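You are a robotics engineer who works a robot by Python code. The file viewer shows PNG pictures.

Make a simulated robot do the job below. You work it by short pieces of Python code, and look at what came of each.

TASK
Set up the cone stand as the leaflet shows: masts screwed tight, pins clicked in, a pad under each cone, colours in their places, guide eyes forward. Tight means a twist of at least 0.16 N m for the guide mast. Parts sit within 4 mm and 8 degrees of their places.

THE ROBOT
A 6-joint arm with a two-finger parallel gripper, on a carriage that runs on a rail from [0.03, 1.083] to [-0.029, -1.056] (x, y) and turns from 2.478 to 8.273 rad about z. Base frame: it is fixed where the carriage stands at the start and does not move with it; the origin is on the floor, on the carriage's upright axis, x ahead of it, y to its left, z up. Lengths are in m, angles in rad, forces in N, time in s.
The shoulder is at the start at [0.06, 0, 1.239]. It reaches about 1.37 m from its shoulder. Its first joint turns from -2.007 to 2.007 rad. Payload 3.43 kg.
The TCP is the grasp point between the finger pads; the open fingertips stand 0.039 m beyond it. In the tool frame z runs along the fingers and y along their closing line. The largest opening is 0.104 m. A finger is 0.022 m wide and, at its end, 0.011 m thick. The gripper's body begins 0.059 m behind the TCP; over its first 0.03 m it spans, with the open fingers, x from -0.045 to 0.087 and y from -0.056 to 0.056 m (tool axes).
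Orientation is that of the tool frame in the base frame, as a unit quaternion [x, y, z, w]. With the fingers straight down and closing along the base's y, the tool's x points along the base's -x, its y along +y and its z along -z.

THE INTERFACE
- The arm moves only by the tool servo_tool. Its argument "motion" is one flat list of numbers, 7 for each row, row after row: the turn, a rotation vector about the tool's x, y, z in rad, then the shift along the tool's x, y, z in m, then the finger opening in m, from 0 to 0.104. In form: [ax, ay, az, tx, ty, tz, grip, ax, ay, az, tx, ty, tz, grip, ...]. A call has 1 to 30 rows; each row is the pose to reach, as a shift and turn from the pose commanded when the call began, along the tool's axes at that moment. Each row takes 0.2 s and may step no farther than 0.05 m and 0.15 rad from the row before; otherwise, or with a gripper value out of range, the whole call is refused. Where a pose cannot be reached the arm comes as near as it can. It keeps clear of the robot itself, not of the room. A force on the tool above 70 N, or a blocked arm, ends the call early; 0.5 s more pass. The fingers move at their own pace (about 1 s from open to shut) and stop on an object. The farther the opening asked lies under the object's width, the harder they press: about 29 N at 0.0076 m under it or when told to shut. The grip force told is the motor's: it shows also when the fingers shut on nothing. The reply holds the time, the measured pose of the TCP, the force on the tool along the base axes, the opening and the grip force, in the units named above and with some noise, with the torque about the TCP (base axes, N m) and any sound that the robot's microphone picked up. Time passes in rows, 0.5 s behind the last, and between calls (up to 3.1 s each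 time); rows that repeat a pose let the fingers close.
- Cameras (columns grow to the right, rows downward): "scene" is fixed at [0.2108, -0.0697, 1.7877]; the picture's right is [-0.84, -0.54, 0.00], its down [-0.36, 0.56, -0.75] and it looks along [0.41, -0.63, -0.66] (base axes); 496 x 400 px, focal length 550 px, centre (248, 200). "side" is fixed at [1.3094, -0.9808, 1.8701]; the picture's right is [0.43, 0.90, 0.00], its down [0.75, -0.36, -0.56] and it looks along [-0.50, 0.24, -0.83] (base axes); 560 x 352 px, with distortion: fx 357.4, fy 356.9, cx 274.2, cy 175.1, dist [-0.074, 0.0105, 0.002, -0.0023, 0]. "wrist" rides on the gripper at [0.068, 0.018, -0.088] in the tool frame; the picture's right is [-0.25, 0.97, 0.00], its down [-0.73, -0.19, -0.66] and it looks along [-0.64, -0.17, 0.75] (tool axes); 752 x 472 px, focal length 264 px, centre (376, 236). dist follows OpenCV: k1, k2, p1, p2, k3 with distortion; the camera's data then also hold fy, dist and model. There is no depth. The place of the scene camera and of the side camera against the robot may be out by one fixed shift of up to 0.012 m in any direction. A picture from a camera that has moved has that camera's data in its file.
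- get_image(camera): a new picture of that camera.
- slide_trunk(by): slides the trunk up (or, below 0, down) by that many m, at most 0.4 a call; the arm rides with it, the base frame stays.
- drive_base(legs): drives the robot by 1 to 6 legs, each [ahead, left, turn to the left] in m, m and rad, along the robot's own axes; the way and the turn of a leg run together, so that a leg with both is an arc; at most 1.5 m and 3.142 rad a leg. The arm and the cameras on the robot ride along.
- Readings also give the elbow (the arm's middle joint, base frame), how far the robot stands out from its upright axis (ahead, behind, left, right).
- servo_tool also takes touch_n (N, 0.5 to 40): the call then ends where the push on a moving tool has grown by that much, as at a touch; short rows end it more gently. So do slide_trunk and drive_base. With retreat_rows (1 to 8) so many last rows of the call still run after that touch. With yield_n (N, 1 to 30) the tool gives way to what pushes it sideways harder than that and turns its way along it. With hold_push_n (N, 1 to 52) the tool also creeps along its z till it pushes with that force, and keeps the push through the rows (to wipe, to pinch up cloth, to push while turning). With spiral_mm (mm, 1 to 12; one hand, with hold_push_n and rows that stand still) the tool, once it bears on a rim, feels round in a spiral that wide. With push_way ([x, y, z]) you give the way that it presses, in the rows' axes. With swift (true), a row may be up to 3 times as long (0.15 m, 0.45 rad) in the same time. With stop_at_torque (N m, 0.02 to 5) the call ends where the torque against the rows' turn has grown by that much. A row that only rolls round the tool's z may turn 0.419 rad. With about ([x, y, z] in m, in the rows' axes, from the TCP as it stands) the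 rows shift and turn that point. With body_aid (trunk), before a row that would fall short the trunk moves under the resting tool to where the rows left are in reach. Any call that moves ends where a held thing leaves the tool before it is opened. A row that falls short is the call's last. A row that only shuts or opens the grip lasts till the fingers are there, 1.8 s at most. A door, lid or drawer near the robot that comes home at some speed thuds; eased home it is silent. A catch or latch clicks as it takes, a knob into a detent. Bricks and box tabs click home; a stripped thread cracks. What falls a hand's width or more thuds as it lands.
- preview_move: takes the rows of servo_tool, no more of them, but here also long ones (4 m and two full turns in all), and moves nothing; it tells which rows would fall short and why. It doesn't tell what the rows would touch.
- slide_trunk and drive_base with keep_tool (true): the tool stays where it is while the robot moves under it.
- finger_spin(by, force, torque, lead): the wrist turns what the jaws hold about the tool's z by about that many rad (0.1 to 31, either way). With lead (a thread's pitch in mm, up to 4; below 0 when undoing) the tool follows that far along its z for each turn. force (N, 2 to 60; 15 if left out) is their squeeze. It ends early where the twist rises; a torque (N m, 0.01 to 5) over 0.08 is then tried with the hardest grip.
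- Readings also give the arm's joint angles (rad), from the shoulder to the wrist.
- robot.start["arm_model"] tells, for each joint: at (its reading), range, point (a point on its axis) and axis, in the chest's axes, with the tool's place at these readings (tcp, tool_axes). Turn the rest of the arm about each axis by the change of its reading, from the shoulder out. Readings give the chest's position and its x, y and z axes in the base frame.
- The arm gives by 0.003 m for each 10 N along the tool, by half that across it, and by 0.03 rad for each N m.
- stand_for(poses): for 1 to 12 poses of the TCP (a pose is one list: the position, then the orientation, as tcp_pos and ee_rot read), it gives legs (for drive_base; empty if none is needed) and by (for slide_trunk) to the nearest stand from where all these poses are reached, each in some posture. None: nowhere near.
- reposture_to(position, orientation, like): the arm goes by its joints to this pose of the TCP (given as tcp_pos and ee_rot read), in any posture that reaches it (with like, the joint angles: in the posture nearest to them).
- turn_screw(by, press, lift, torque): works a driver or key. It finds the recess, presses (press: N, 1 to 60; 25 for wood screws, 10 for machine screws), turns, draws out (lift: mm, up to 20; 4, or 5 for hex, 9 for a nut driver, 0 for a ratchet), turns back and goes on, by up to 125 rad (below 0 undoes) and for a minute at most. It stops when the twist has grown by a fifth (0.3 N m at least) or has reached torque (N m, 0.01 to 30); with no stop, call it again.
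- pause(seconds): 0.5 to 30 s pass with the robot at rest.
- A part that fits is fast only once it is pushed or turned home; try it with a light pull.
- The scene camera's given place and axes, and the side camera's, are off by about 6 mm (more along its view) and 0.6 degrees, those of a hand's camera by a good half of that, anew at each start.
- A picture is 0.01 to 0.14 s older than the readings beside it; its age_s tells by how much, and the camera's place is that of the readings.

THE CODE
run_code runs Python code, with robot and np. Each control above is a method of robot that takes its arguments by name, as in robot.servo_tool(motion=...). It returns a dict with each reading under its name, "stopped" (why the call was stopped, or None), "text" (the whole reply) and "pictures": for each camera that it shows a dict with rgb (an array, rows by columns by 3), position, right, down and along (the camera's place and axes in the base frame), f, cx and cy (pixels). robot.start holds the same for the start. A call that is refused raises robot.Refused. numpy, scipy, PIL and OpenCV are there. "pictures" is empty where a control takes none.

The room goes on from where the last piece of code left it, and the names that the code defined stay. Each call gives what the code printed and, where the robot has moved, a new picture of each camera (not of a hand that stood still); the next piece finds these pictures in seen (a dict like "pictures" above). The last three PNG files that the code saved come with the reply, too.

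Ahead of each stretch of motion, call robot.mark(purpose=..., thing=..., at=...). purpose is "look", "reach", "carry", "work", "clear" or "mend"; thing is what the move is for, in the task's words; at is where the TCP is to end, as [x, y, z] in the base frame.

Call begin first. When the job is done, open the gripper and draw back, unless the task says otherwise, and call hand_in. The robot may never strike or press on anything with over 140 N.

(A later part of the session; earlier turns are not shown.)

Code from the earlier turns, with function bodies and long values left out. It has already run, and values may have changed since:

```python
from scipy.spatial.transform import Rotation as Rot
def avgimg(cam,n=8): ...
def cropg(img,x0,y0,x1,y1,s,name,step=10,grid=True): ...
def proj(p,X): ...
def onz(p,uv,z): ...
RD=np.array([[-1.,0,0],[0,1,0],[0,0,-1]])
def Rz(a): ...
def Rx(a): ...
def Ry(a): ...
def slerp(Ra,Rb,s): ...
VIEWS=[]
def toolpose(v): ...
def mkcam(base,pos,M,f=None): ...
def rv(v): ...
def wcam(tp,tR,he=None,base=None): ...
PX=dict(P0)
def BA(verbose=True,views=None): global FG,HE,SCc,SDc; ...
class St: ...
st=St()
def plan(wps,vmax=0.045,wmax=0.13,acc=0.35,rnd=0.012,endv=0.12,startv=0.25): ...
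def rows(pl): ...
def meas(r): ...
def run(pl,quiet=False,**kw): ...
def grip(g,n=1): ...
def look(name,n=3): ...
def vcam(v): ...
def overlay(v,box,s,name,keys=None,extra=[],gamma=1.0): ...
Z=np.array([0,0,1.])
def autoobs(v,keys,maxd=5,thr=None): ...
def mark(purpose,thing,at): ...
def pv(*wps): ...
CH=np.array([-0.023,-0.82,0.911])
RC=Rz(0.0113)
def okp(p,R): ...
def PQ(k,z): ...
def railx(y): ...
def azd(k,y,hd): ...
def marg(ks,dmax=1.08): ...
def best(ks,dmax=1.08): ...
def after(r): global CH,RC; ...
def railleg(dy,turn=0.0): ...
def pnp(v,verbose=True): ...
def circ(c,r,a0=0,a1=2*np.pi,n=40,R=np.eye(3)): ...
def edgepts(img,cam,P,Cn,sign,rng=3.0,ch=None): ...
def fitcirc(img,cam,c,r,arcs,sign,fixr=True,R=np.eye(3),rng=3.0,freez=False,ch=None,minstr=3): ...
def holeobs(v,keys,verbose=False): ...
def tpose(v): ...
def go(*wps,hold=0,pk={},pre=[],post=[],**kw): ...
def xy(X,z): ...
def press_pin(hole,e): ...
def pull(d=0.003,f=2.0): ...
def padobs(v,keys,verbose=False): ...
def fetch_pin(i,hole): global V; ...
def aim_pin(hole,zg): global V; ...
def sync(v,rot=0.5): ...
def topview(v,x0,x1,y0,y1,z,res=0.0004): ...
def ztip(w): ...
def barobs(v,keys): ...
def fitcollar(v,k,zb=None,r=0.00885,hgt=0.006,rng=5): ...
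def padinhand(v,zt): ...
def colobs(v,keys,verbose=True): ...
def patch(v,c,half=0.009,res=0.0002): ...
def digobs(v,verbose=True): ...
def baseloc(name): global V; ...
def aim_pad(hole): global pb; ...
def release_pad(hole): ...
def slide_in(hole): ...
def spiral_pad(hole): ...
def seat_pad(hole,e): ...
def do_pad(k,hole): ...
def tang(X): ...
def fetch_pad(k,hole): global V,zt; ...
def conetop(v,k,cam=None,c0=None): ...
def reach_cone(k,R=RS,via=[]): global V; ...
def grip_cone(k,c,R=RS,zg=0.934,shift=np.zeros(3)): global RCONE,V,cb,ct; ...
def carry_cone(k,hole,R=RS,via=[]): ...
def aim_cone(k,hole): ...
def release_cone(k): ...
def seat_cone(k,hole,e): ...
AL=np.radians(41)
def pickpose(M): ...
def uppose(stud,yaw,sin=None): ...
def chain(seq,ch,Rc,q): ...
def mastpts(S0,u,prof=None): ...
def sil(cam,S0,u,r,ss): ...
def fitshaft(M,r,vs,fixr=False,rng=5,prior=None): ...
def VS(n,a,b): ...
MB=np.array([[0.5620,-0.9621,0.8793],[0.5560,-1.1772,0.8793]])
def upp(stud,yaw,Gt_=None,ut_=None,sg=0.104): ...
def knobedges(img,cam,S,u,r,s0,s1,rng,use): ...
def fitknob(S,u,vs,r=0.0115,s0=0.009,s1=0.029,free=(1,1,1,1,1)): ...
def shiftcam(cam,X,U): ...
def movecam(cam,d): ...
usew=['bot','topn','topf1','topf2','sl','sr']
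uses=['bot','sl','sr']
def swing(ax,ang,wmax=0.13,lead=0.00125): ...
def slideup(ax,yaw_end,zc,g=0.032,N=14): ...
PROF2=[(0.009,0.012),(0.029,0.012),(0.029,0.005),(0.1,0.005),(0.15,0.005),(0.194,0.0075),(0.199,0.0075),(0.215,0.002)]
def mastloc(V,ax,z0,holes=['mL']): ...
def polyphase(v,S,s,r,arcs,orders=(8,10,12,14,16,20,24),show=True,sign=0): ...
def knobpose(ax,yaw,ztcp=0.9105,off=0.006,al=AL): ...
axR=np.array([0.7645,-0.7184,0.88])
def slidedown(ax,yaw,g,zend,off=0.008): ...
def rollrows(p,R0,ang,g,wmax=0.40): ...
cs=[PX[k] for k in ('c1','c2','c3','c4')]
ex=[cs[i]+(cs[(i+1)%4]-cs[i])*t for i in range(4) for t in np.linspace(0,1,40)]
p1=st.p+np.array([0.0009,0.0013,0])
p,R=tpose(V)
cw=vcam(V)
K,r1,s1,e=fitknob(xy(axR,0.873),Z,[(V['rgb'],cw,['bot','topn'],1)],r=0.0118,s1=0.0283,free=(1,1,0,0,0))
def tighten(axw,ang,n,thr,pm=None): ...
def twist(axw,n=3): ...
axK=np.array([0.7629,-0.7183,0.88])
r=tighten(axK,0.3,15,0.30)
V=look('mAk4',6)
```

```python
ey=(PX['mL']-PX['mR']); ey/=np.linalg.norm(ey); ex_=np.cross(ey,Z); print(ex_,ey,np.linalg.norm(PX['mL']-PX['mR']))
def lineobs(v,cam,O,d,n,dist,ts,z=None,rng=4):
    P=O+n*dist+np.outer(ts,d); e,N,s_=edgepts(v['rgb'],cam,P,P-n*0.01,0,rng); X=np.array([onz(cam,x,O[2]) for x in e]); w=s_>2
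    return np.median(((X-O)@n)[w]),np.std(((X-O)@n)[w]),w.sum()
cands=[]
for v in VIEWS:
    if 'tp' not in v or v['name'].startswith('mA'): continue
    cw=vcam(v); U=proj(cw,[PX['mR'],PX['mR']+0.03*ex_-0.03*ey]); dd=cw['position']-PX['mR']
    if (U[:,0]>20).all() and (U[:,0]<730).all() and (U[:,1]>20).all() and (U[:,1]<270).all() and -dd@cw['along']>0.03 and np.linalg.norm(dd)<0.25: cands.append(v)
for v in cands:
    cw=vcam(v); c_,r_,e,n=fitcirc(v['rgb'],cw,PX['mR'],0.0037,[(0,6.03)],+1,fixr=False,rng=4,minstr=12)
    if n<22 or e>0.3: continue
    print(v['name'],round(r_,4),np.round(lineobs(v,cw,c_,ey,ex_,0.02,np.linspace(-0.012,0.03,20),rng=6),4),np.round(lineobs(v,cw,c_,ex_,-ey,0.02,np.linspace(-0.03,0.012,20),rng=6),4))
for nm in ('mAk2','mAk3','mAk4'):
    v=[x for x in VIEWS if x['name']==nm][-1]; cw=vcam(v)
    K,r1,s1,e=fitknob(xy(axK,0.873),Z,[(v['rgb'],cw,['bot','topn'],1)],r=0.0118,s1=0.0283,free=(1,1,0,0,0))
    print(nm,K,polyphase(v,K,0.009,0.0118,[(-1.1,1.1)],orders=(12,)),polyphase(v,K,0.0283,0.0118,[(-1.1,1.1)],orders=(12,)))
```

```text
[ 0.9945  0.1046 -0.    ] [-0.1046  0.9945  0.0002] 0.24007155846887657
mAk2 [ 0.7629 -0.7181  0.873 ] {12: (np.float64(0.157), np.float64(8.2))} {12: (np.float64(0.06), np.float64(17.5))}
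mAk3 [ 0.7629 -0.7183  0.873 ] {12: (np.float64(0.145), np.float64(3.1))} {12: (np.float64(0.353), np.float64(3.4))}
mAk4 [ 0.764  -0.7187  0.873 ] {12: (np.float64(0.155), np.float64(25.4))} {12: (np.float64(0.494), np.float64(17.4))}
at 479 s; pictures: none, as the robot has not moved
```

```python
v=[x for x in VIEWS if x['name']=='mAt'][-1]; cw=vcam(v)
c_,r_,e,n=fitcirc(v['rgb'],cw,PX['mL'],0.0037,[(0,6.03)],+1,fixr=False,rng=4,minstr=12); print(c_)
print('back',lineobs(v,cw,c_,ey,ex_,0.02,np.linspace(-0.06,0.012,30),rng=6),'side',lineobs(v,cw,c_,ex_,ey,0.02,np.linspace(-0.04,0.012,20),rng=6))
print('side R from knob',lineobs(v,cw,np.array([0.7640,-0.7184,0.8802]),ex_,-ey,0.02,np.linspace(-0.06,0.012,20),rng=6),'back',lineobs(v,cw,np.array([0.7640,-0.7184,0.8802]),ey,ex_,0.02,np.linspace(0.02,0.06,20),rng=6))
for nm in ('mAk1','mAk2','mAk3','mAk4'):
    v=[x for x in VIEWS if x['name']==nm][-1]; cw=vcam(v)
    K,r1,s1,e=fitknob(xy(axK,0.873),Z,[(v['rgb'],cw,['bot','topn']+(['sl','sr','topf1','topf2'] if nm<'mAk3' else []),1)],r=0.0118,s1=0.0283,free=(1,0,1,0,0))
    O=K+Z*0.009
    print(nm,O,'edge dist at knob-bottom level',np.round(lineobs(v,cw,O,ex_,-ey,0.02,np.linspace(-0.02,0.015,30),rng=5),4),'elev',np.degrees(np.arctan2(cw['position'][2]-O[2],np.hypot(*(cw['position']-O+0.02*ey)[:2]))).round(1))
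overlay(v,(280,100,460,230),6,'a.png',extra=[O-0.02*ey+t*ex_ for t in np.linspace(-0.03,0.02,30)]+[O+0.02*ex_+t*ey for t in np.linspace(-0.02,0.03,20)],gamma=0.7)
```

```text
[ 0.7396 -0.48    0.8802]
back (np.float64(0.02221457509409542), np.float64(0.0001215363071717406), np.int64(30)) side (np.float64(0.02000401587816258), np.float64(0.0015557141190447178), np.int64(20))
side R from knob (np.float64(0.02047233701762287), np.float64(0.0001238003935054174), np.int64(20)) back (np.float64(0.0227005755997779), np.float64(0.00013562979117548712), np.int64(20))
mAk1 [ 0.7635 -0.7183  0.882 ] edge dist at knob-bottom level [ 0.0199  0.0008 26.    ] elev 32.6
mAk2 [ 0.7628 -0.7183  0.8821] edge dist at knob-bottom level [ 0.02    0.0011 30.    ] elev 26.3
mAk3 [ 0.7629 -0.7183  0.882 ] edge dist at knob-bottom level [ 0.0202  0.0003 30.    ] elev 26.7
mAk4 [ 0.7641 -0.7183  0.8819] edge dist at knob-bottom level [ 0.0202  0.0001 30.    ] elev 25.5
at 479 s; pictures: a.png
```

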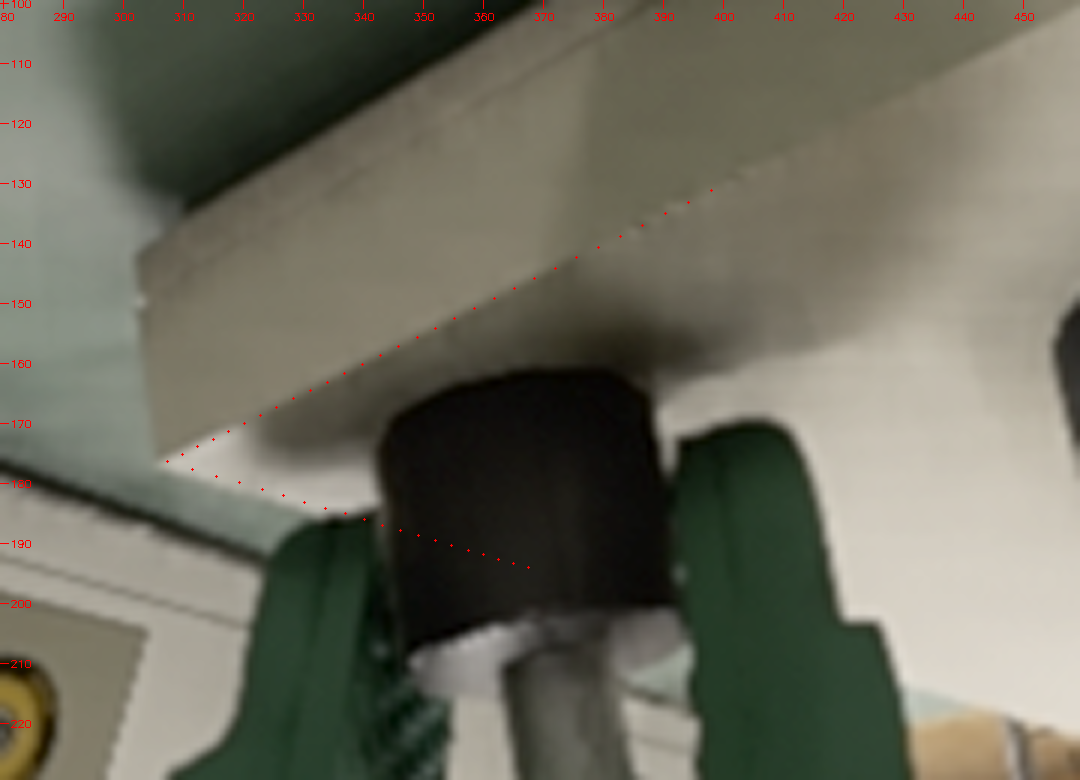

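```python
pB,RB,GB=pickpose(MB); print(pB,RB)
q0=np.array(st.r['joint angles'])
yaw_now=np.arctan2(st.R[1,2],st.R[0,2]); hdir=np.array([np.cos(yaw_now),np.sin(yaw_now),0])
for hd in (-0.62,-0.70):
    print('hd',hd)
    q=q0.copy(); q[6]=0.6; q[0]=0
    pu,Ru=upp(np.array([0.58,-0.95,1.0]),np.radians(-75))
    chain([('hov',pB-RB[:,2]*0.03+Z*0.02,RB),('pick',pB,RB),('lift',pB+Z*0.04,RB),('up',pu,Ru)],CH,Rz(hd),q)
for hd in (-0.15,-0.05):
    print('hd',hd)
    q=np.array([0,0.6,0,2.0,-1.0,0.8,0.0])
    seq=[('y%d'%y,*upp(PX['mL'],np.radians(y))) for y in (-25,-40,-60,-90,-120)]
    chain(seq,CH,Rz(hd),q)
    q=np.array([0,0.6,0,2.0,0,0.8,0.0])
    chain([('top',xy(PX['mL'],1.08),Rz(np.radians(-65))@RD)]+[('k%d'%y,*knobpose(PX['mL'],np.radians(y),off=0.008)) for y in (-62,-75,-90)],CH,Rz(hd),q)
```

```text
[ 0.5588 -1.0786  0.8902] [[ 0.0183  0.9996  0.021 ]
 [ 0.6558 -0.0279  0.7544]
 [ 0.7547  0.     -0.6561]]
hd -0.62
hov      [0.33 0.89 1.59 0.48 1.42 0.39] min|j6| 9 maxstep 0 True
pick     [0.31 0.92 1.64 0.5  1.35 0.36] min|j6| 1.35 maxstep 0.01 True
lift     [0.31 0.87 1.63 0.5  1.39 0.38] min|j6| 1.35 maxstep 0.01 True
up       [-0.15  0.35  2.22 -1.5   0.52  2.18] min|j6| 0.41 maxstep 0.55 True
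hd -0.7
hov      [0.24 0.89 1.59 0.49 1.42 0.39] min|j6| 9 maxstep 0 True
pick     [0.22 0.92 1.64 0.5  1.35 0.36] min|j6| 1.35 maxstep 0.01 True
lift     [0.22 0.87 1.64 0.5  1.39 0.38] min|j6| 1.35 maxstep 0.01 True
up       [-0.24  0.35  2.22 -1.49  0.52  2.18] min|j6| 0.41 maxstep 0.55 True
hd -0.15
y-25     [-0.34  0.52  2.32 -2.21  0.5   2.76] min|j6| 9 maxstep 0 True
y-40     [-0.38  0.54  2.26 -1.78  0.58  2.61] min|j6| 0.51 maxstep 0.06 True
y-60     [-0.42  0.57  2.15 -1.34  0.72  2.51] min|j6| 0.59 maxstep 0.06 True
y-90     [-0.42  0.64  1.98 -0.88  0.98  2.51] min|j6| 0.75 maxstep 0.07 True
y-120    [-0.37  0.7   1.81 -0.54  1.22  2.66] min|j6| 1.01 maxstep 0.05 True
top      [-0.21  0.46  1.94 -0.    0.74  1.19] min|j6| 9 maxstep 0 True
k-62     [-0.42  0.7   2.17 -1.48  0.7   2.73] min|j6| 0.53 maxstep 0.24 True
k-75     [-0.42  0.72  2.1  -1.21  0.78  2.67] min|j6| 0.71 maxstep 0.04 True
k-90     [-0.41  0.75  2.01 -0.96  0.88  2.65] min|j6| 0.79 maxstep 0.03 True
hd -0.05
y-25     [-0.22  0.52  2.32 -2.22  0.5   2.77] min|j6| 9 maxstep 0 True
y-40     [-0.27  0.54  2.26 -1.8   0.57  2.62] min|j6| 0.51 maxstep 0.06 True
y-60     [-0.31  0.57  2.16 -1.35  0.72  2.51] min|j6| 0.59 maxstep 0.06 True
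y-90     [-0.31  0.64  1.98 -0.88  0.97  2.51] min|j6| 0.75 maxstep 0.07 True
y-120    [-0.26  0.7   1.81 -0.55  1.22  2.66] min|j6| 1.01 maxstep 0.05 True
top      [-0.1   0.46  1.94 -0.    0.74  1.18] min|j6| 9 maxstep 0 True
k-62     [-0.31  0.7   2.18 -1.49  0.7   2.73] min|j6| 0.52 maxstep 0.24 True
k-75     [-0.31  0.72  2.1  -1.22  0.77  2.67] min|j6| 0.7 maxstep 0.04 True
k-90     [-0.31  0.74  2.01 -0.97  0.88  2.65] min|j6| 0.79 maxstep 0.03 True
at 479 s; pictures: none, as the robot has not moved
```

```python
p0,R0=st.p.copy(),st.R.copy()
# pose that the carriage's turn of -0.35 rad brings over the second mast
c0=xy(CH,0); dth=-0.35
pt=pB-RB[:,2]*0.06+Z*0.085; Rt=RB@Rz(-1.45)
p3=c0+Rz(-dth)@(pt-c0); R3=Rz(-dth)@Rt; print(p3,Rot.from_matrix(R0.T@R3).as_rotvec())
w=[(p0-hdir*0.03+Z*0.025,R0,0.04),(p0-hdir*0.065+Z*0.06,slerp(R0,R3,0.1),0.04),(p3,R3,0.032)]
mark('clear','guide mast (first)',p3)
r=go(*w,pre=[(p0,R0,0.04)],pk=dict(vmax=0.04,wmax=0.14,rnd=0.008,endv=0.3))
assert not r['stopped']
mark('reach','guide mast (second)',pB)
r=robot.drive_base(legs=[[0,0,dth]]); st.R=after(r)
V=look('mB0')
```

```text
[ 0.7334 -0.8907  1.0146] [-0.4109  0.2478  1.2294]
t=483.0 n=14 p=[ 0.7326 -0.8889  1.0174] err_mm=[-0.8  1.8  2.9] err_mrad=[-6.9 -0.3 -3.5] F=[0.4, -0.5, -0.3] T=[0.02, -0.02, 0.03] w=0.0324 ff=0.1 stop=None
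   >> joints allow a turn about the tool's z of: [4.014, -1.92]
t: 484.6
tcp_pos: [0.5571, -1.1228, 1.0171]
ee_rot: [0.07, 0.909, 0.411, -0.018]
contact_force: [-0.5, 1.2, 0.7]
wrist_torque: [0.04, 0.01, 0.01]
width: 0.0324
finger_force: 0.2
joint angles: [0.258, 0.82, 0.0, 1.515, 0.469, 1.546, -0.998]
elbow: [0.343, -0.987, 1.4419]
trunk travel left (down, up): [-0.622, 0.368]
robot x, y, heading: [-0.0118, -0.5112, -0.701]
stands out: [1.003, 1.239, 1.512, 0.692]
chest position: [-0.014, -0.5099, 1.0057]
chest axes: [[0.7658, -0.6431, 0.0], [0.6431, 0.7658, 0.0], [0.0, 0.0, 1.0]]
at 485 s; pictures: scene, wrist, side
```

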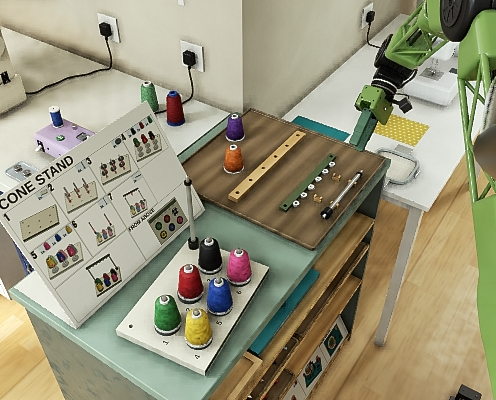

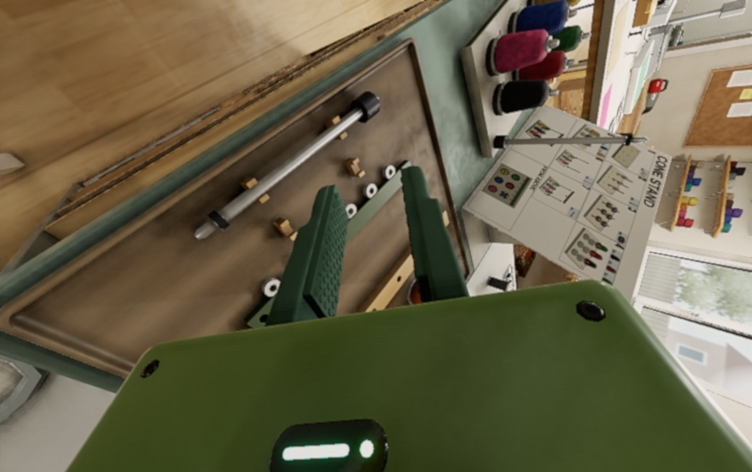

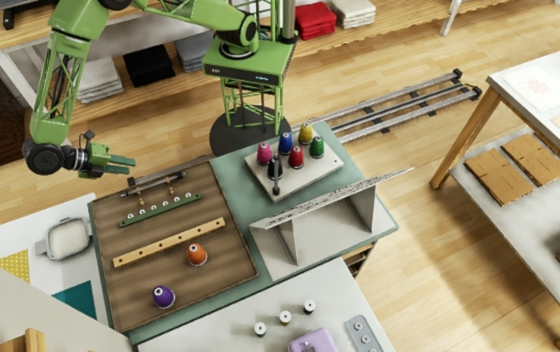

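```python
cw=vcam(V); sc=avgimg('scene',6); sd=avgimg('side',6)
M2,rr,e=fitshaft(MB,0.005,[(V['rgb'],cw,np.r_[np.linspace(0.035,0.05,4),np.linspace(0.075,0.145,12),np.linspace(0.17,0.188,5)]),([x for x in VIEWS if x['name']=='mAg'][-1]['rgb'],vcam([x for x in VIEWS if x['name']=='mAg'][-1]),np.r_[np.linspace(0.09,0.145,10),np.linspace(0.17,0.188,5)])],rng=3); print(M2,rr,e,MB)
uB=(MB[1]-MB[0])/np.linalg.norm(MB[1]-MB[0]); nB=np.cross(uB,Z); nB*=-np.sign(nB[0]); print(nB)
ex=[xy(MB[0]+uB*s+nB*d,z) for s in np.linspace(0.06,0.16,6) for d,z in ((0.02,0.8645),(0.03,0.8645),(0.03,0.875),(0.04,0.875))]
overlay(V,(160,40,420,260),5,'a.png',extra=ex+list(mastpts(MB[0],uB,PROF2)),gamma=0.7)
v=[x for x in VIEWS if x['name']=='mAg'][-1]
overlay(v,(400,0,600,300),4,'b.png',extra=ex,gamma=0.6)
c3=dict(SCc); c3['rgb']=sc['rgb']; overlay(c3,(300,160,390,250),10,'c.png',extra=ex)
```

```text
[[ 0.5618 -0.9621  0.8766]
 [ 0.5561 -1.1772  0.8792]] 0.0050116211585833756 0.20931099282468596 [[ 0.562  -0.9621  0.8793]
 [ 0.556  -1.1772  0.8793]]
[-0.9996  0.0279  0.    ]
at 485 s; pictures: a.png, b.png, c.png
```

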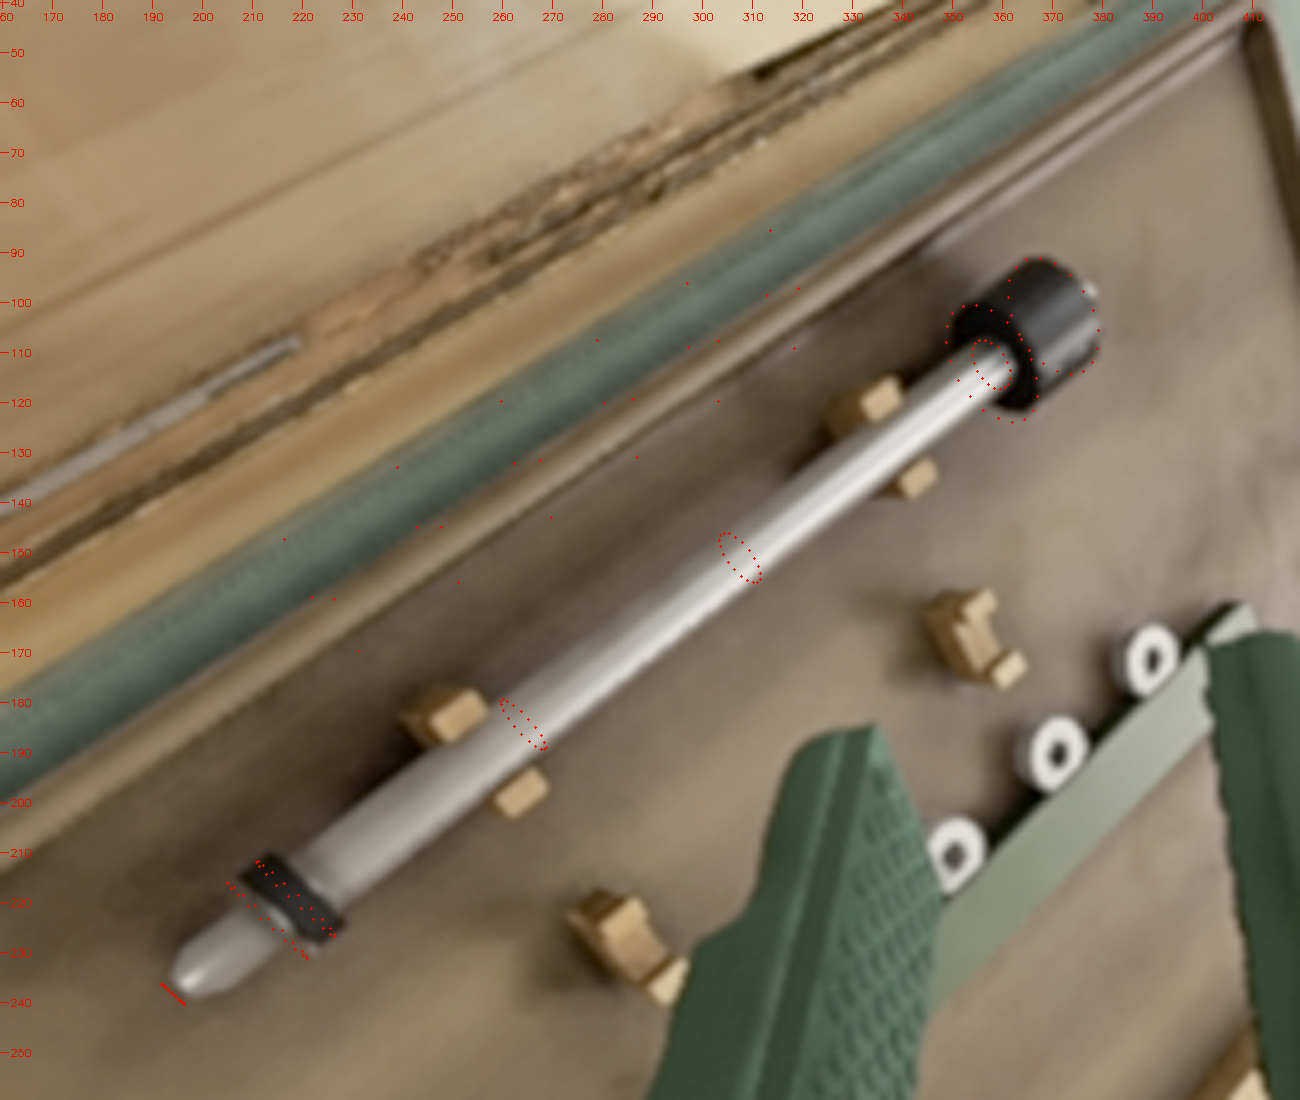

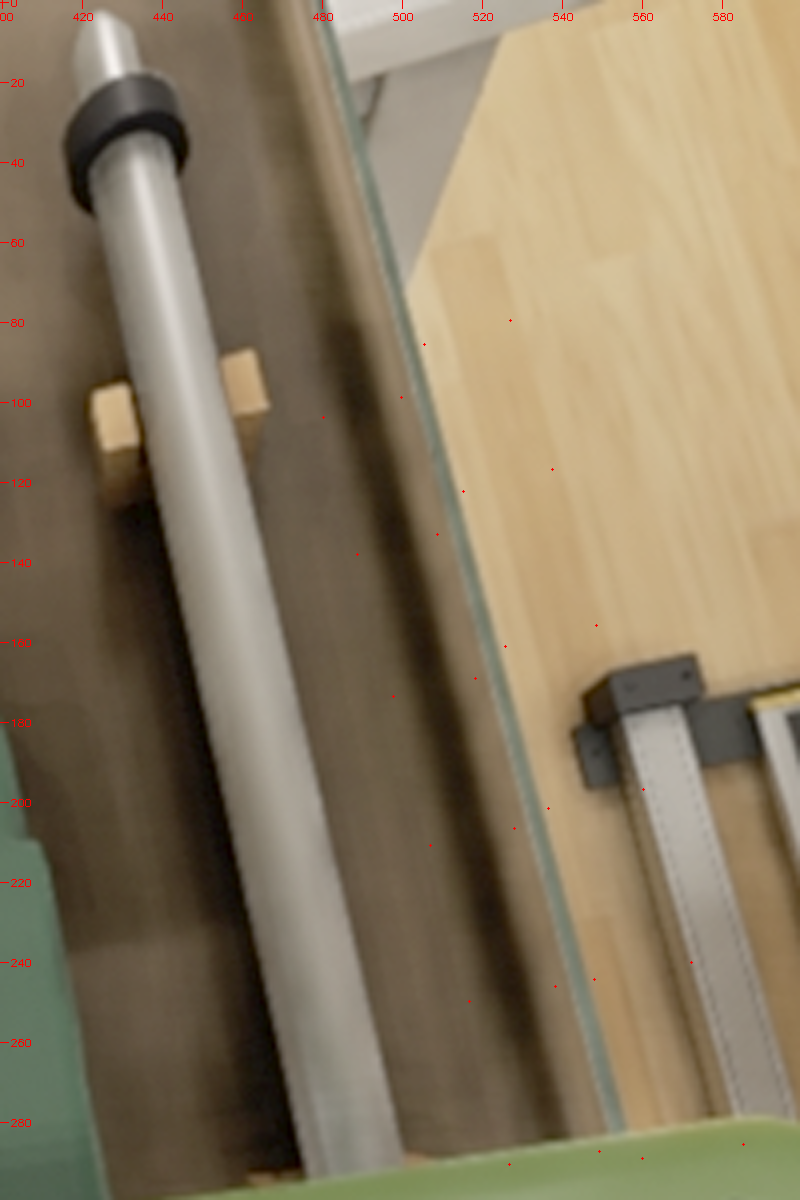

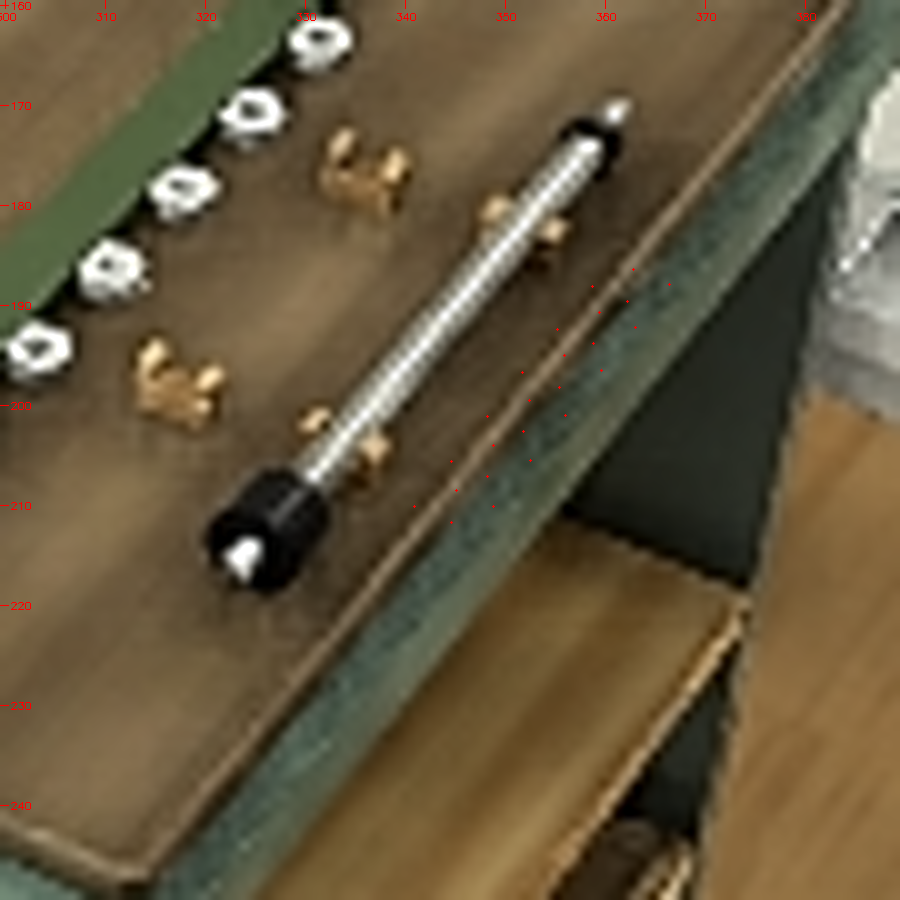

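```python
ph=pB+Z*0.024
r=go((pB+Z*0.045-np.array([0,0.01,0]),slerp(st.R,RB,0.93),0.02),(ph,RB,0.02),pk=dict(vmax=0.035,wmax=0.14,rnd=0.008,startv=0.4),hold=1)
V=look('mB1',5); cw=vcam(V); p,R=tpose(V)
K,r1,s1,e=fitknob(MB[0],uB,[(V['rgb'],cw,['bot','topn','sl','sr','topf1','topf2'],1)],r=0.0119,s1=0.0283,free=(1,1,0,0,0)); print(K,e,K-MB[0])
M2,rr,e=fitshaft(MB,0.005,[(V['rgb'],cw,np.r_[np.linspace(0.036,0.05,5),np.linspace(0.07,0.10,12)])],rng=4,fixr=True,prior=lambda MM:np.r_[(MM[:,2]-0.8793)/0.0005,((MM[1]-MM[0])[0]-(MB[1]-MB[0])[0])/0.001]); print(M2,e)
G2=M2[0]+(M2[1]-M2[0])*0.104/0.215; print(R.T@(G2-p),G2-GB)
overlay(V,(280,0,480,300),4,'a.png',extra=list(mastpts(M2[0],uB,PROF2)),gamma=0.7)
```

```text
t=487.6 n=14 p=[ 0.5587 -1.0798  0.9137] err_mm=[-0.  -1.2 -0.5] err_mrad=[ 0.8 -1.4  4. ] F=[0.0, 0.1, -0.2] T=[-0.02, 0.01, -0.02] w=0.0205 ff=0.1 stop=None
   >> joints allow a turn about the tool's z of: [2.618, -3.316]
[ 0.5616 -0.9628  0.8793] 0.29992534387052 [-0.0004 -0.0007  0.    ]
[[ 0.5604 -0.9621  0.8792]
 [ 0.5544 -1.1772  0.8793]] 1.1947835559487172
[-0.0171 -0.0016  0.0329] [-0.0016 -0.     -0.0001]
at 488 s; pictures: scene, wrist, side, a.png
```

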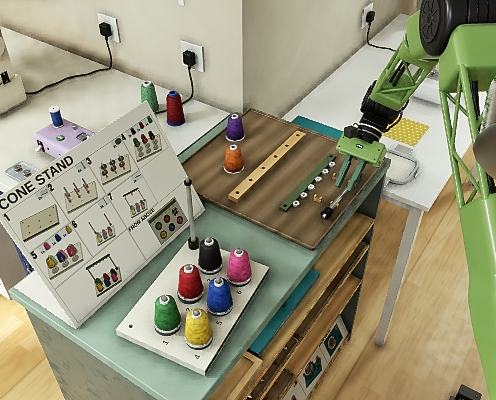

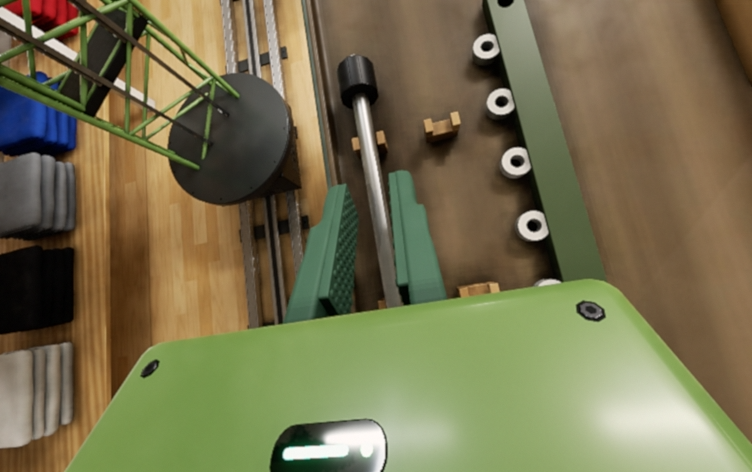

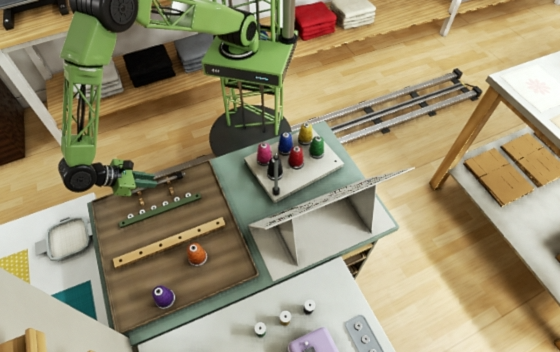

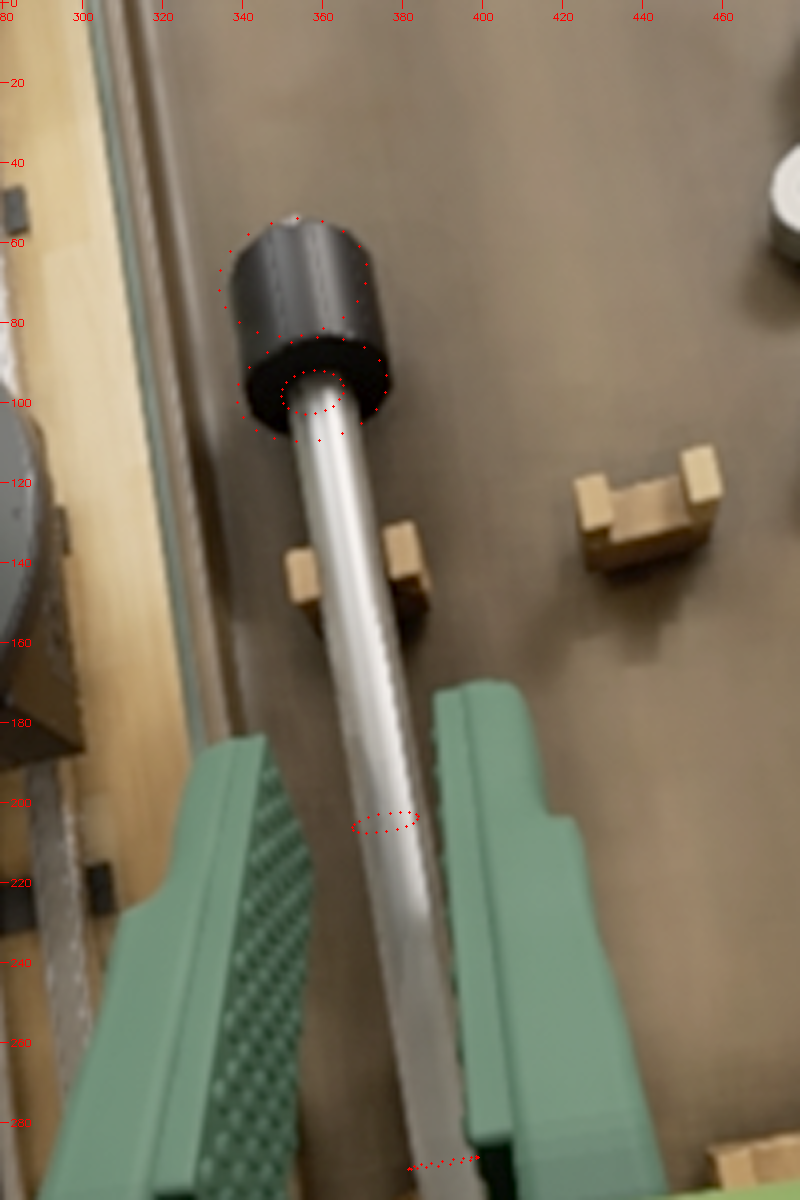

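```python
pt=pB+np.array([-0.0003,0.0003,0.0005])
r=go((pt,RB,0.02),pk=dict(vmax=0.008,startv=0.6,endv=0.3),touch_n=5)
print(st.mp-pB)
if not r['stopped']:
    r=grip(0.0,2)
V=look('mBg',5); cw=vcam(V); p,R=tpose(V)
K,r1,s1,e=fitknob(MB[0],uB,[(V['rgb'],cw,['bot','topn','sl','sr','topf1','topf2'],1)],r=0.0119,s1=0.0283,free=(1,1,0,0,0)); print(K,e,K-MB[0], R.T@(K-p))
overlay(V,(280,0,480,300),4,'a.png',extra=list(mastpts(K,uB,PROF2)),gamma=0.7)
```

```text
t=489.0 n=5 p=[ 0.5589 -1.0781  0.8906] err_mm=[ 0.4  0.2 -0.1] err_mrad=[ 2.  -1.1  4. ] F=[0.3, 0.2, 1.0] T=[0.03, 0.01, 0.0] w=0.0205 ff=0.0 stop=None
   >> joints allow a turn about the tool's z of: [2.618, -3.316]
[0.0001 0.0005 0.0004]
t=489.8 n=2 p=[ 0.5585 -1.078   0.8905] err_mm=[ 0.1  0.3 -0.2] err_mrad=[ 2.5 -0.9 -4.3] F=[0.6, 0.3, -0.1] T=[-0.01, 0.02, -0.05] w=0.01 ff=29.2 stop=None
   >> mean force: [0.07, -0.1, -0.22]
   >> joints allow a turn about the tool's z of: [2.618, -3.316]
[ 0.5621 -0.9618  0.8793] 0.29022358637853174 [0.0001 0.0003 0.    ] [ 0.0676 -0.0002  0.0952]
at 490 s; pictures: scene, wrist, side, a.png
```

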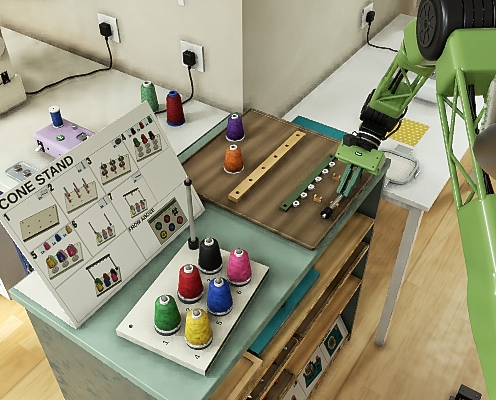

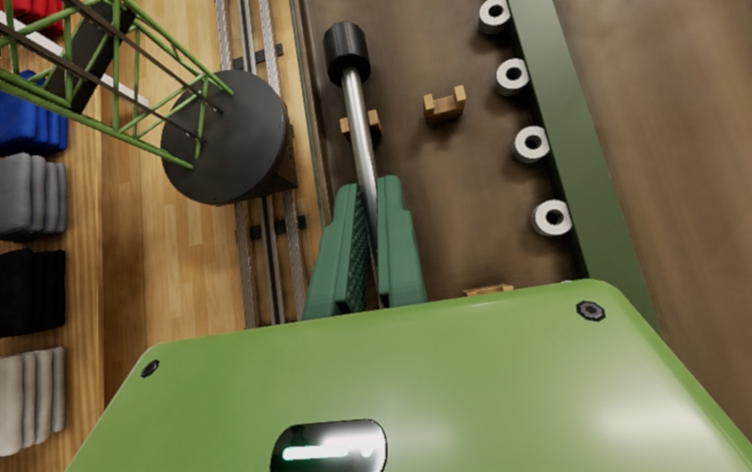

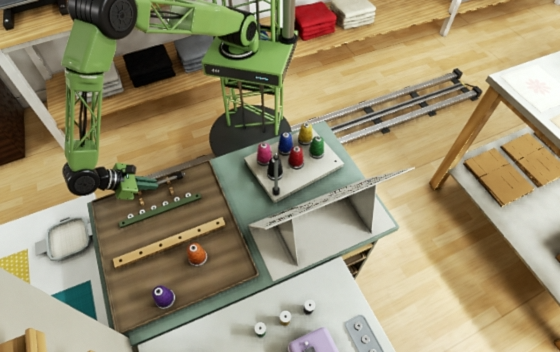

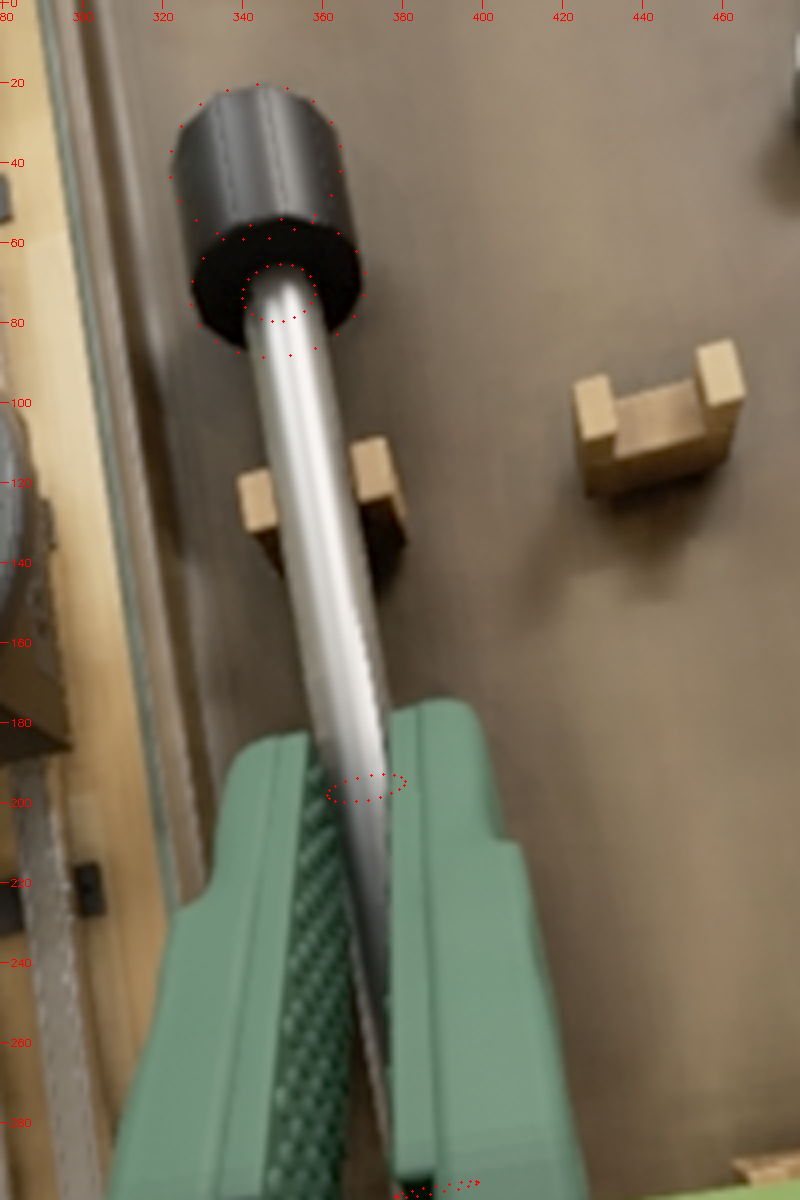

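```python
sinB=R.T@(K-p); uinB=R.T@(-uB); print(sinB,uinB)
def uppB(stud,yaw):
    R0=Rz(yaw)@RD@Ry(-AL); a=np.cross(R0@uinB,-Z); R=rv(a)@R0
    return np.array(stud)-R@sinB,R
dth=0.75; YB=np.radians(-30)
pt,Rt=uppB(np.array([0.722,-0.477,0.997]),YB)
p3=c0+Rz(-dth)@(pt-c0); R3=Rz(-dth)@Rt
p0,R0=st.p.copy(),st.R.copy()
wps=[(p0+Z*0.035,R0,0),(p0+np.array([0.0,0.01,0.08]),slerp(R0,R3,0.1),0),(p3,R3,0)]
pl=plan(wps,vmax=0.04,wmax=0.12,endv=0.3)
for p,R,g in pl:
    print(p.round(3),'stud',(p+R@sinB).round(3),'tip',(p+R@(sinB-0.215*uinB)).round(3))
t=robot.preview_move(motion=rows(pl))['text']; print(t)
chain([('now',p0,R0)]+[(str(i),w[0],w[1]) for i,w in enumerate(wps)],CH,RC.T,np.array(st.r['joint angles']))
```

```text
[ 0.0676 -0.0002  0.0952] [ 0.6541 -0.0043  0.7564]
[ 0.558 -1.078  0.908] stud [ 0.561 -0.962  0.896] tip [ 0.556 -1.177  0.897]
[ 0.558 -1.075  0.938] stud [ 0.561 -0.96   0.921] tip [ 0.557 -1.175  0.931]
[ 0.558 -1.068  0.969] stud [ 0.559 -0.955  0.939] tip [ 0.559 -1.167  0.974]
[ 0.557 -1.06   0.983] stud [ 0.556 -0.952  0.94 ] tip [ 0.559 -1.158  1.   ]
[ 0.556 -1.053  0.995] stud [ 0.554 -0.95   0.94 ] tip [ 0.56  -1.148  1.023]
[ 0.555 -1.045  1.007] stud [ 0.552 -0.949  0.94 ] tip [ 0.56  -1.137  1.046]
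[ 0.553 -1.038  1.019] stud [ 0.55  -0.95   0.941] tip [ 0.559 -1.124  1.068]
[ 0.552 -1.03   1.03 ] stud [ 0.548 -0.952  0.943] tip [ 0.559 -1.11   1.089]
[ 0.551 -1.022  1.042] stud [ 0.547 -0.956  0.947] tip [ 0.558 -1.095  1.11 ]
[ 0.55  -1.015  1.054] stud [ 0.546 -0.96   0.951] tip [ 0.557 -1.078  1.13 ]
[ 0.548 -1.007  1.066] stud [ 0.546 -0.965  0.957] tip [ 0.555 -1.061  1.149]
[ 0.547 -1.     1.078] stud [ 0.546 -0.97   0.965] tip [ 0.554 -1.044  1.167]
[ 0.546 -0.992  1.09 ] stud [ 0.546 -0.976  0.974] tip [ 0.552 -1.025  1.183]
[ 0.545 -0.985  1.1  ] stud [ 0.546 -0.981  0.984] tip [ 0.55  -1.008  1.197]
[ 0.544 -0.98   1.108] stud [ 0.547 -0.985  0.992] tip [ 0.548 -0.996  1.206]
[ 0.543 -0.977  1.113] stud [ 0.547 -0.987  0.997] tip [ 0.547 -0.987  1.212]
every row is in reach
now      [0.23 0.91 1.65 0.5  1.35 0.36] min|j6| 9 maxstep 0 True
0        [0.23 0.88 1.64 0.5  1.38 0.38] min|j6| 1.35 maxstep 0.0 True
1        [0.2  0.78 1.69 0.45 1.28 0.4 ] min|j6| 1.28 maxstep 0.01 True
2        [-0.14  0.34  2.25 -1.62  0.44  2.21] min|j6| 0.35 maxstep 0.58 True
at 490 s; pictures: scene, wrist, side
```

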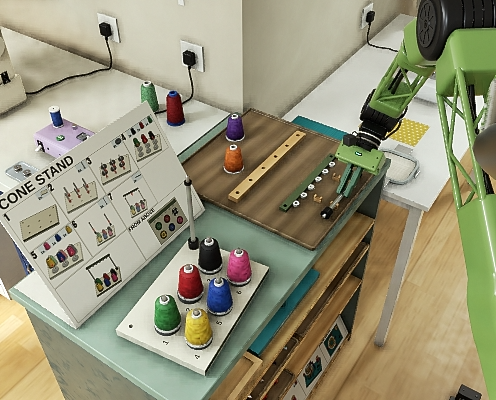

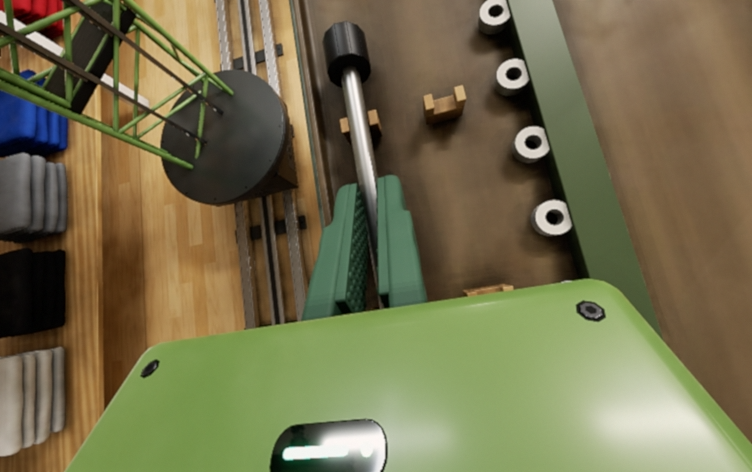

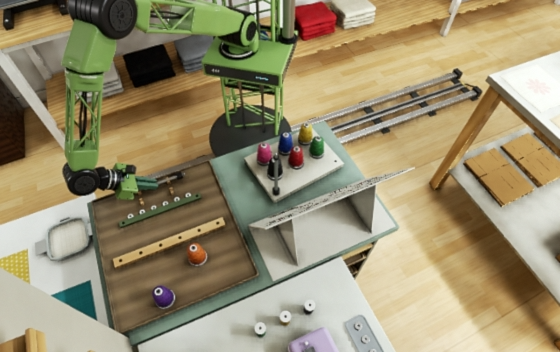

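```python
phB,RhB=uppB(PX['mL']+Z*0.013,YB)
mark('carry','guide mast (second) to its hole in the base',phB)
r=run(pl)
assert not r['stopped'] and abs(r['width']-0.01)<0.001
V=look('mBu',3); p,R=tpose(V); cw=vcam(V)
K,r1,s1,e=fitknob(p+R@sinB,-R@uinB,[(V['rgb'],cw,['bot','topn','sl','sr','topf1','topf2'],1)],r=0.0119,s1=0.0283,free=(1,1,0,0,0)); print(K,e,R.T@(K-p))
assert K[2]>0.99 and np.linalg.norm(R.T@(K-p)-sinB)<0.003
r=robot.drive_base(legs=[[0,0,dth]]); st.R=after(r)
V=look('mBv',3)
```

```text
t=493.6 n=16 p=[ 0.544  -0.9775  1.1138] err_mm=[ 0.7 -0.7  0.6] err_mrad=[ 5.8 -0.2  1.2] F=[0.2, 0.0, -1.4] T=[0.01, 0.01, 0.01] w=0.01 ff=29.5 stop=None
   >> joints allow a turn about the tool's z of: [0.698, -5.236]
[ 0.5479 -0.9878  0.9975] 0.3211189540609478 [ 0.0672 -0.0001  0.0955]
t: 496.2
tcp_pos: [0.7119, -0.4658, 1.1142]
ee_rot: [0.239, 0.907, -0.086, 0.336]
contact_force: [-0.3, 0.1, 0.1]
wrist_torque: [-0.03, -0.01, 0.0]
width: 0.01
finger_force: 28.7
joint angles: [-0.134, 0.339, 0.0, 2.244, -1.614, 0.435, 2.199]
elbow: [0.3123, -0.4525, 1.6426]
trunk travel left (down, up): [-0.622, 0.368]
robot x, y, heading: [-0.0146, -0.5091, 0.064]
stands out: [0.755, 0.3, 1.828, 0.786]
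chest position: [-0.0145, -0.5087, 1.0066]
chest axes: [[0.998, 0.0629, 0.0002], [-0.0629, 0.998, 0.0], [-0.0002, 0.0, 1.0]]
at 496 s; pictures: scene, wrist, side
```

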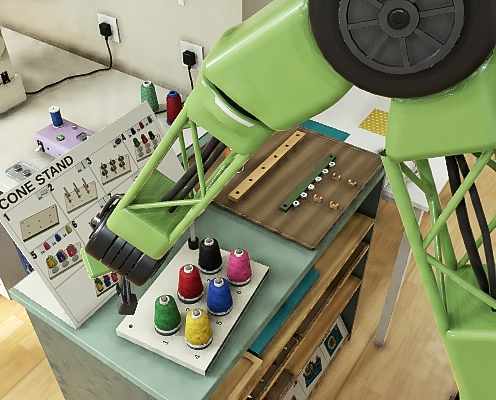

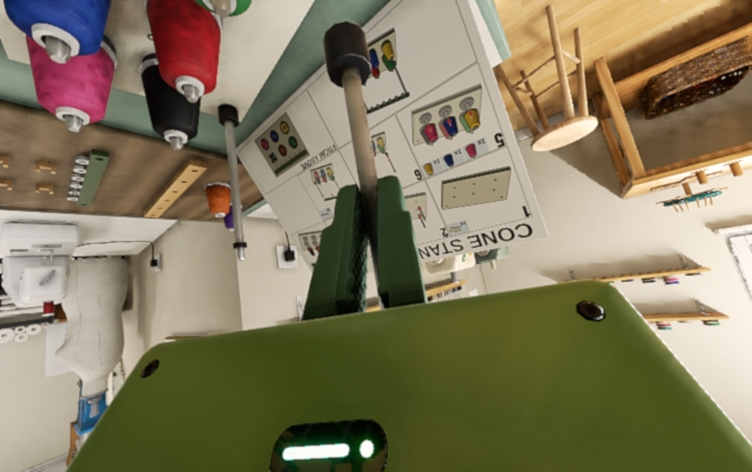

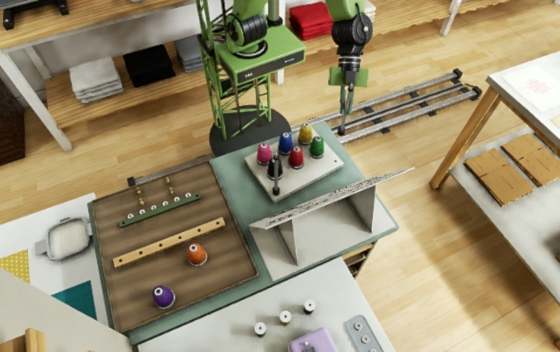

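```python
r=go((phB+Z*0.04,RhB,0),(phB,RhB,0),pk=dict(vmax=0.03,wmax=0.1,rnd=0.01,startv=0.4),hold=1)
V=look('mBh',5); p,R=tpose(V); cw=vcam(V)
S=p+R@sinB; u=-R@uinB; print('pred',S,u)
K,r1,s1,e=fitknob(S,u,[(V['rgb'],cw,usew,1)],r=0.0119,s1=0.0283,free=(1,1,0,0,0)); print('knob',K,e)
cL,r_,e,n=fitcirc(V['rgb'],cw,PX['mL'],0.0039,[(0,6.03)],+1,fixr=False,rng=5,minstr=12); print('hole wrist',cL,r_,e,n)
cL2,r_,e,n=fitcirc(V['rgb'],cw,PX['mL']+Z*0.0014,0.0039,[(0,6.03)],+1,fixr=False,rng=5,minstr=12); print('hole wrist z+1.4',cL2,r_,e,n)
sc=avgimg('scene',6); sd=avgimg('side',6)
for nm,im,cam in (('scene',sc,SCc),('side',sd,SDc)):
    ch,r2,e,n=fitcirc(im['rgb'],cam,PX['mL'],0.0039,[(0,6.03)],+1,fixr=False,rng=2,minstr=5); print(nm,'hole',ch,r2,e,n)
    Ks,r1,s1,e=fitknob(S,u,[(im['rgb'],cam,uses,1)],r=0.0116,s1=0.0283,free=(1,1,0,0,0)); print(nm,'knob',Ks,e,(Ks-ch)*1000)
overlay(V,(300,0,420,120),6,'a.png',keys=['mL'],extra=list(mastpts(K,u,PROF2[:3])),gamma=0.6)
cropg(sc['rgb'],100,270,160,340,10,'c.png'); cropg(sd['rgb'],310,130,360,180,12,'b.png')
```

```text
t=497.8 n=7 p=[ 0.7276 -0.4733  1.0107] err_mm=[-2.   0.9  1.3] err_mrad=[4.7 4.6 4. ] F=[-0.3, 0.7, -0.5] T=[0.0, 0.0, 0.0] w=0.01 ff=28.3 stop=None
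   >> joints allow a turn about the tool's z of: [0.349, -5.585]
pred [ 0.7369 -0.478   0.8944] [ 0.0046 -0.0047  1.    ]
knob [ 0.7371 -0.478   0.8944] 0.3560180554764848
hole wrist [ 0.7405 -0.4806  0.8802] 0.004081066260044852 0.157452826441871 24
hole wrist z+1.4 [ 0.7395 -0.4798  0.8816] 0.004048551223565079 0.1685544037680833 24
scene hole [ 0.7395 -0.481   0.8802] 0.0026990322687318385 0.7529171484529339 22
scene knob [ 0.7344 -0.4765  0.8944] 0.29086486720984916 [-5.1419  4.5024 14.232 ]
side hole [ 0.7392 -0.4797  0.8802] 0.0036246390771579482 0.06281509341057856 20
side knob [ 0.7387 -0.4789  0.8944] 0.0983576983245864 [-0.5288  0.7749 14.232 ]
at 498 s; pictures: scene, wrist, side, a.png, c.png, b.png
```

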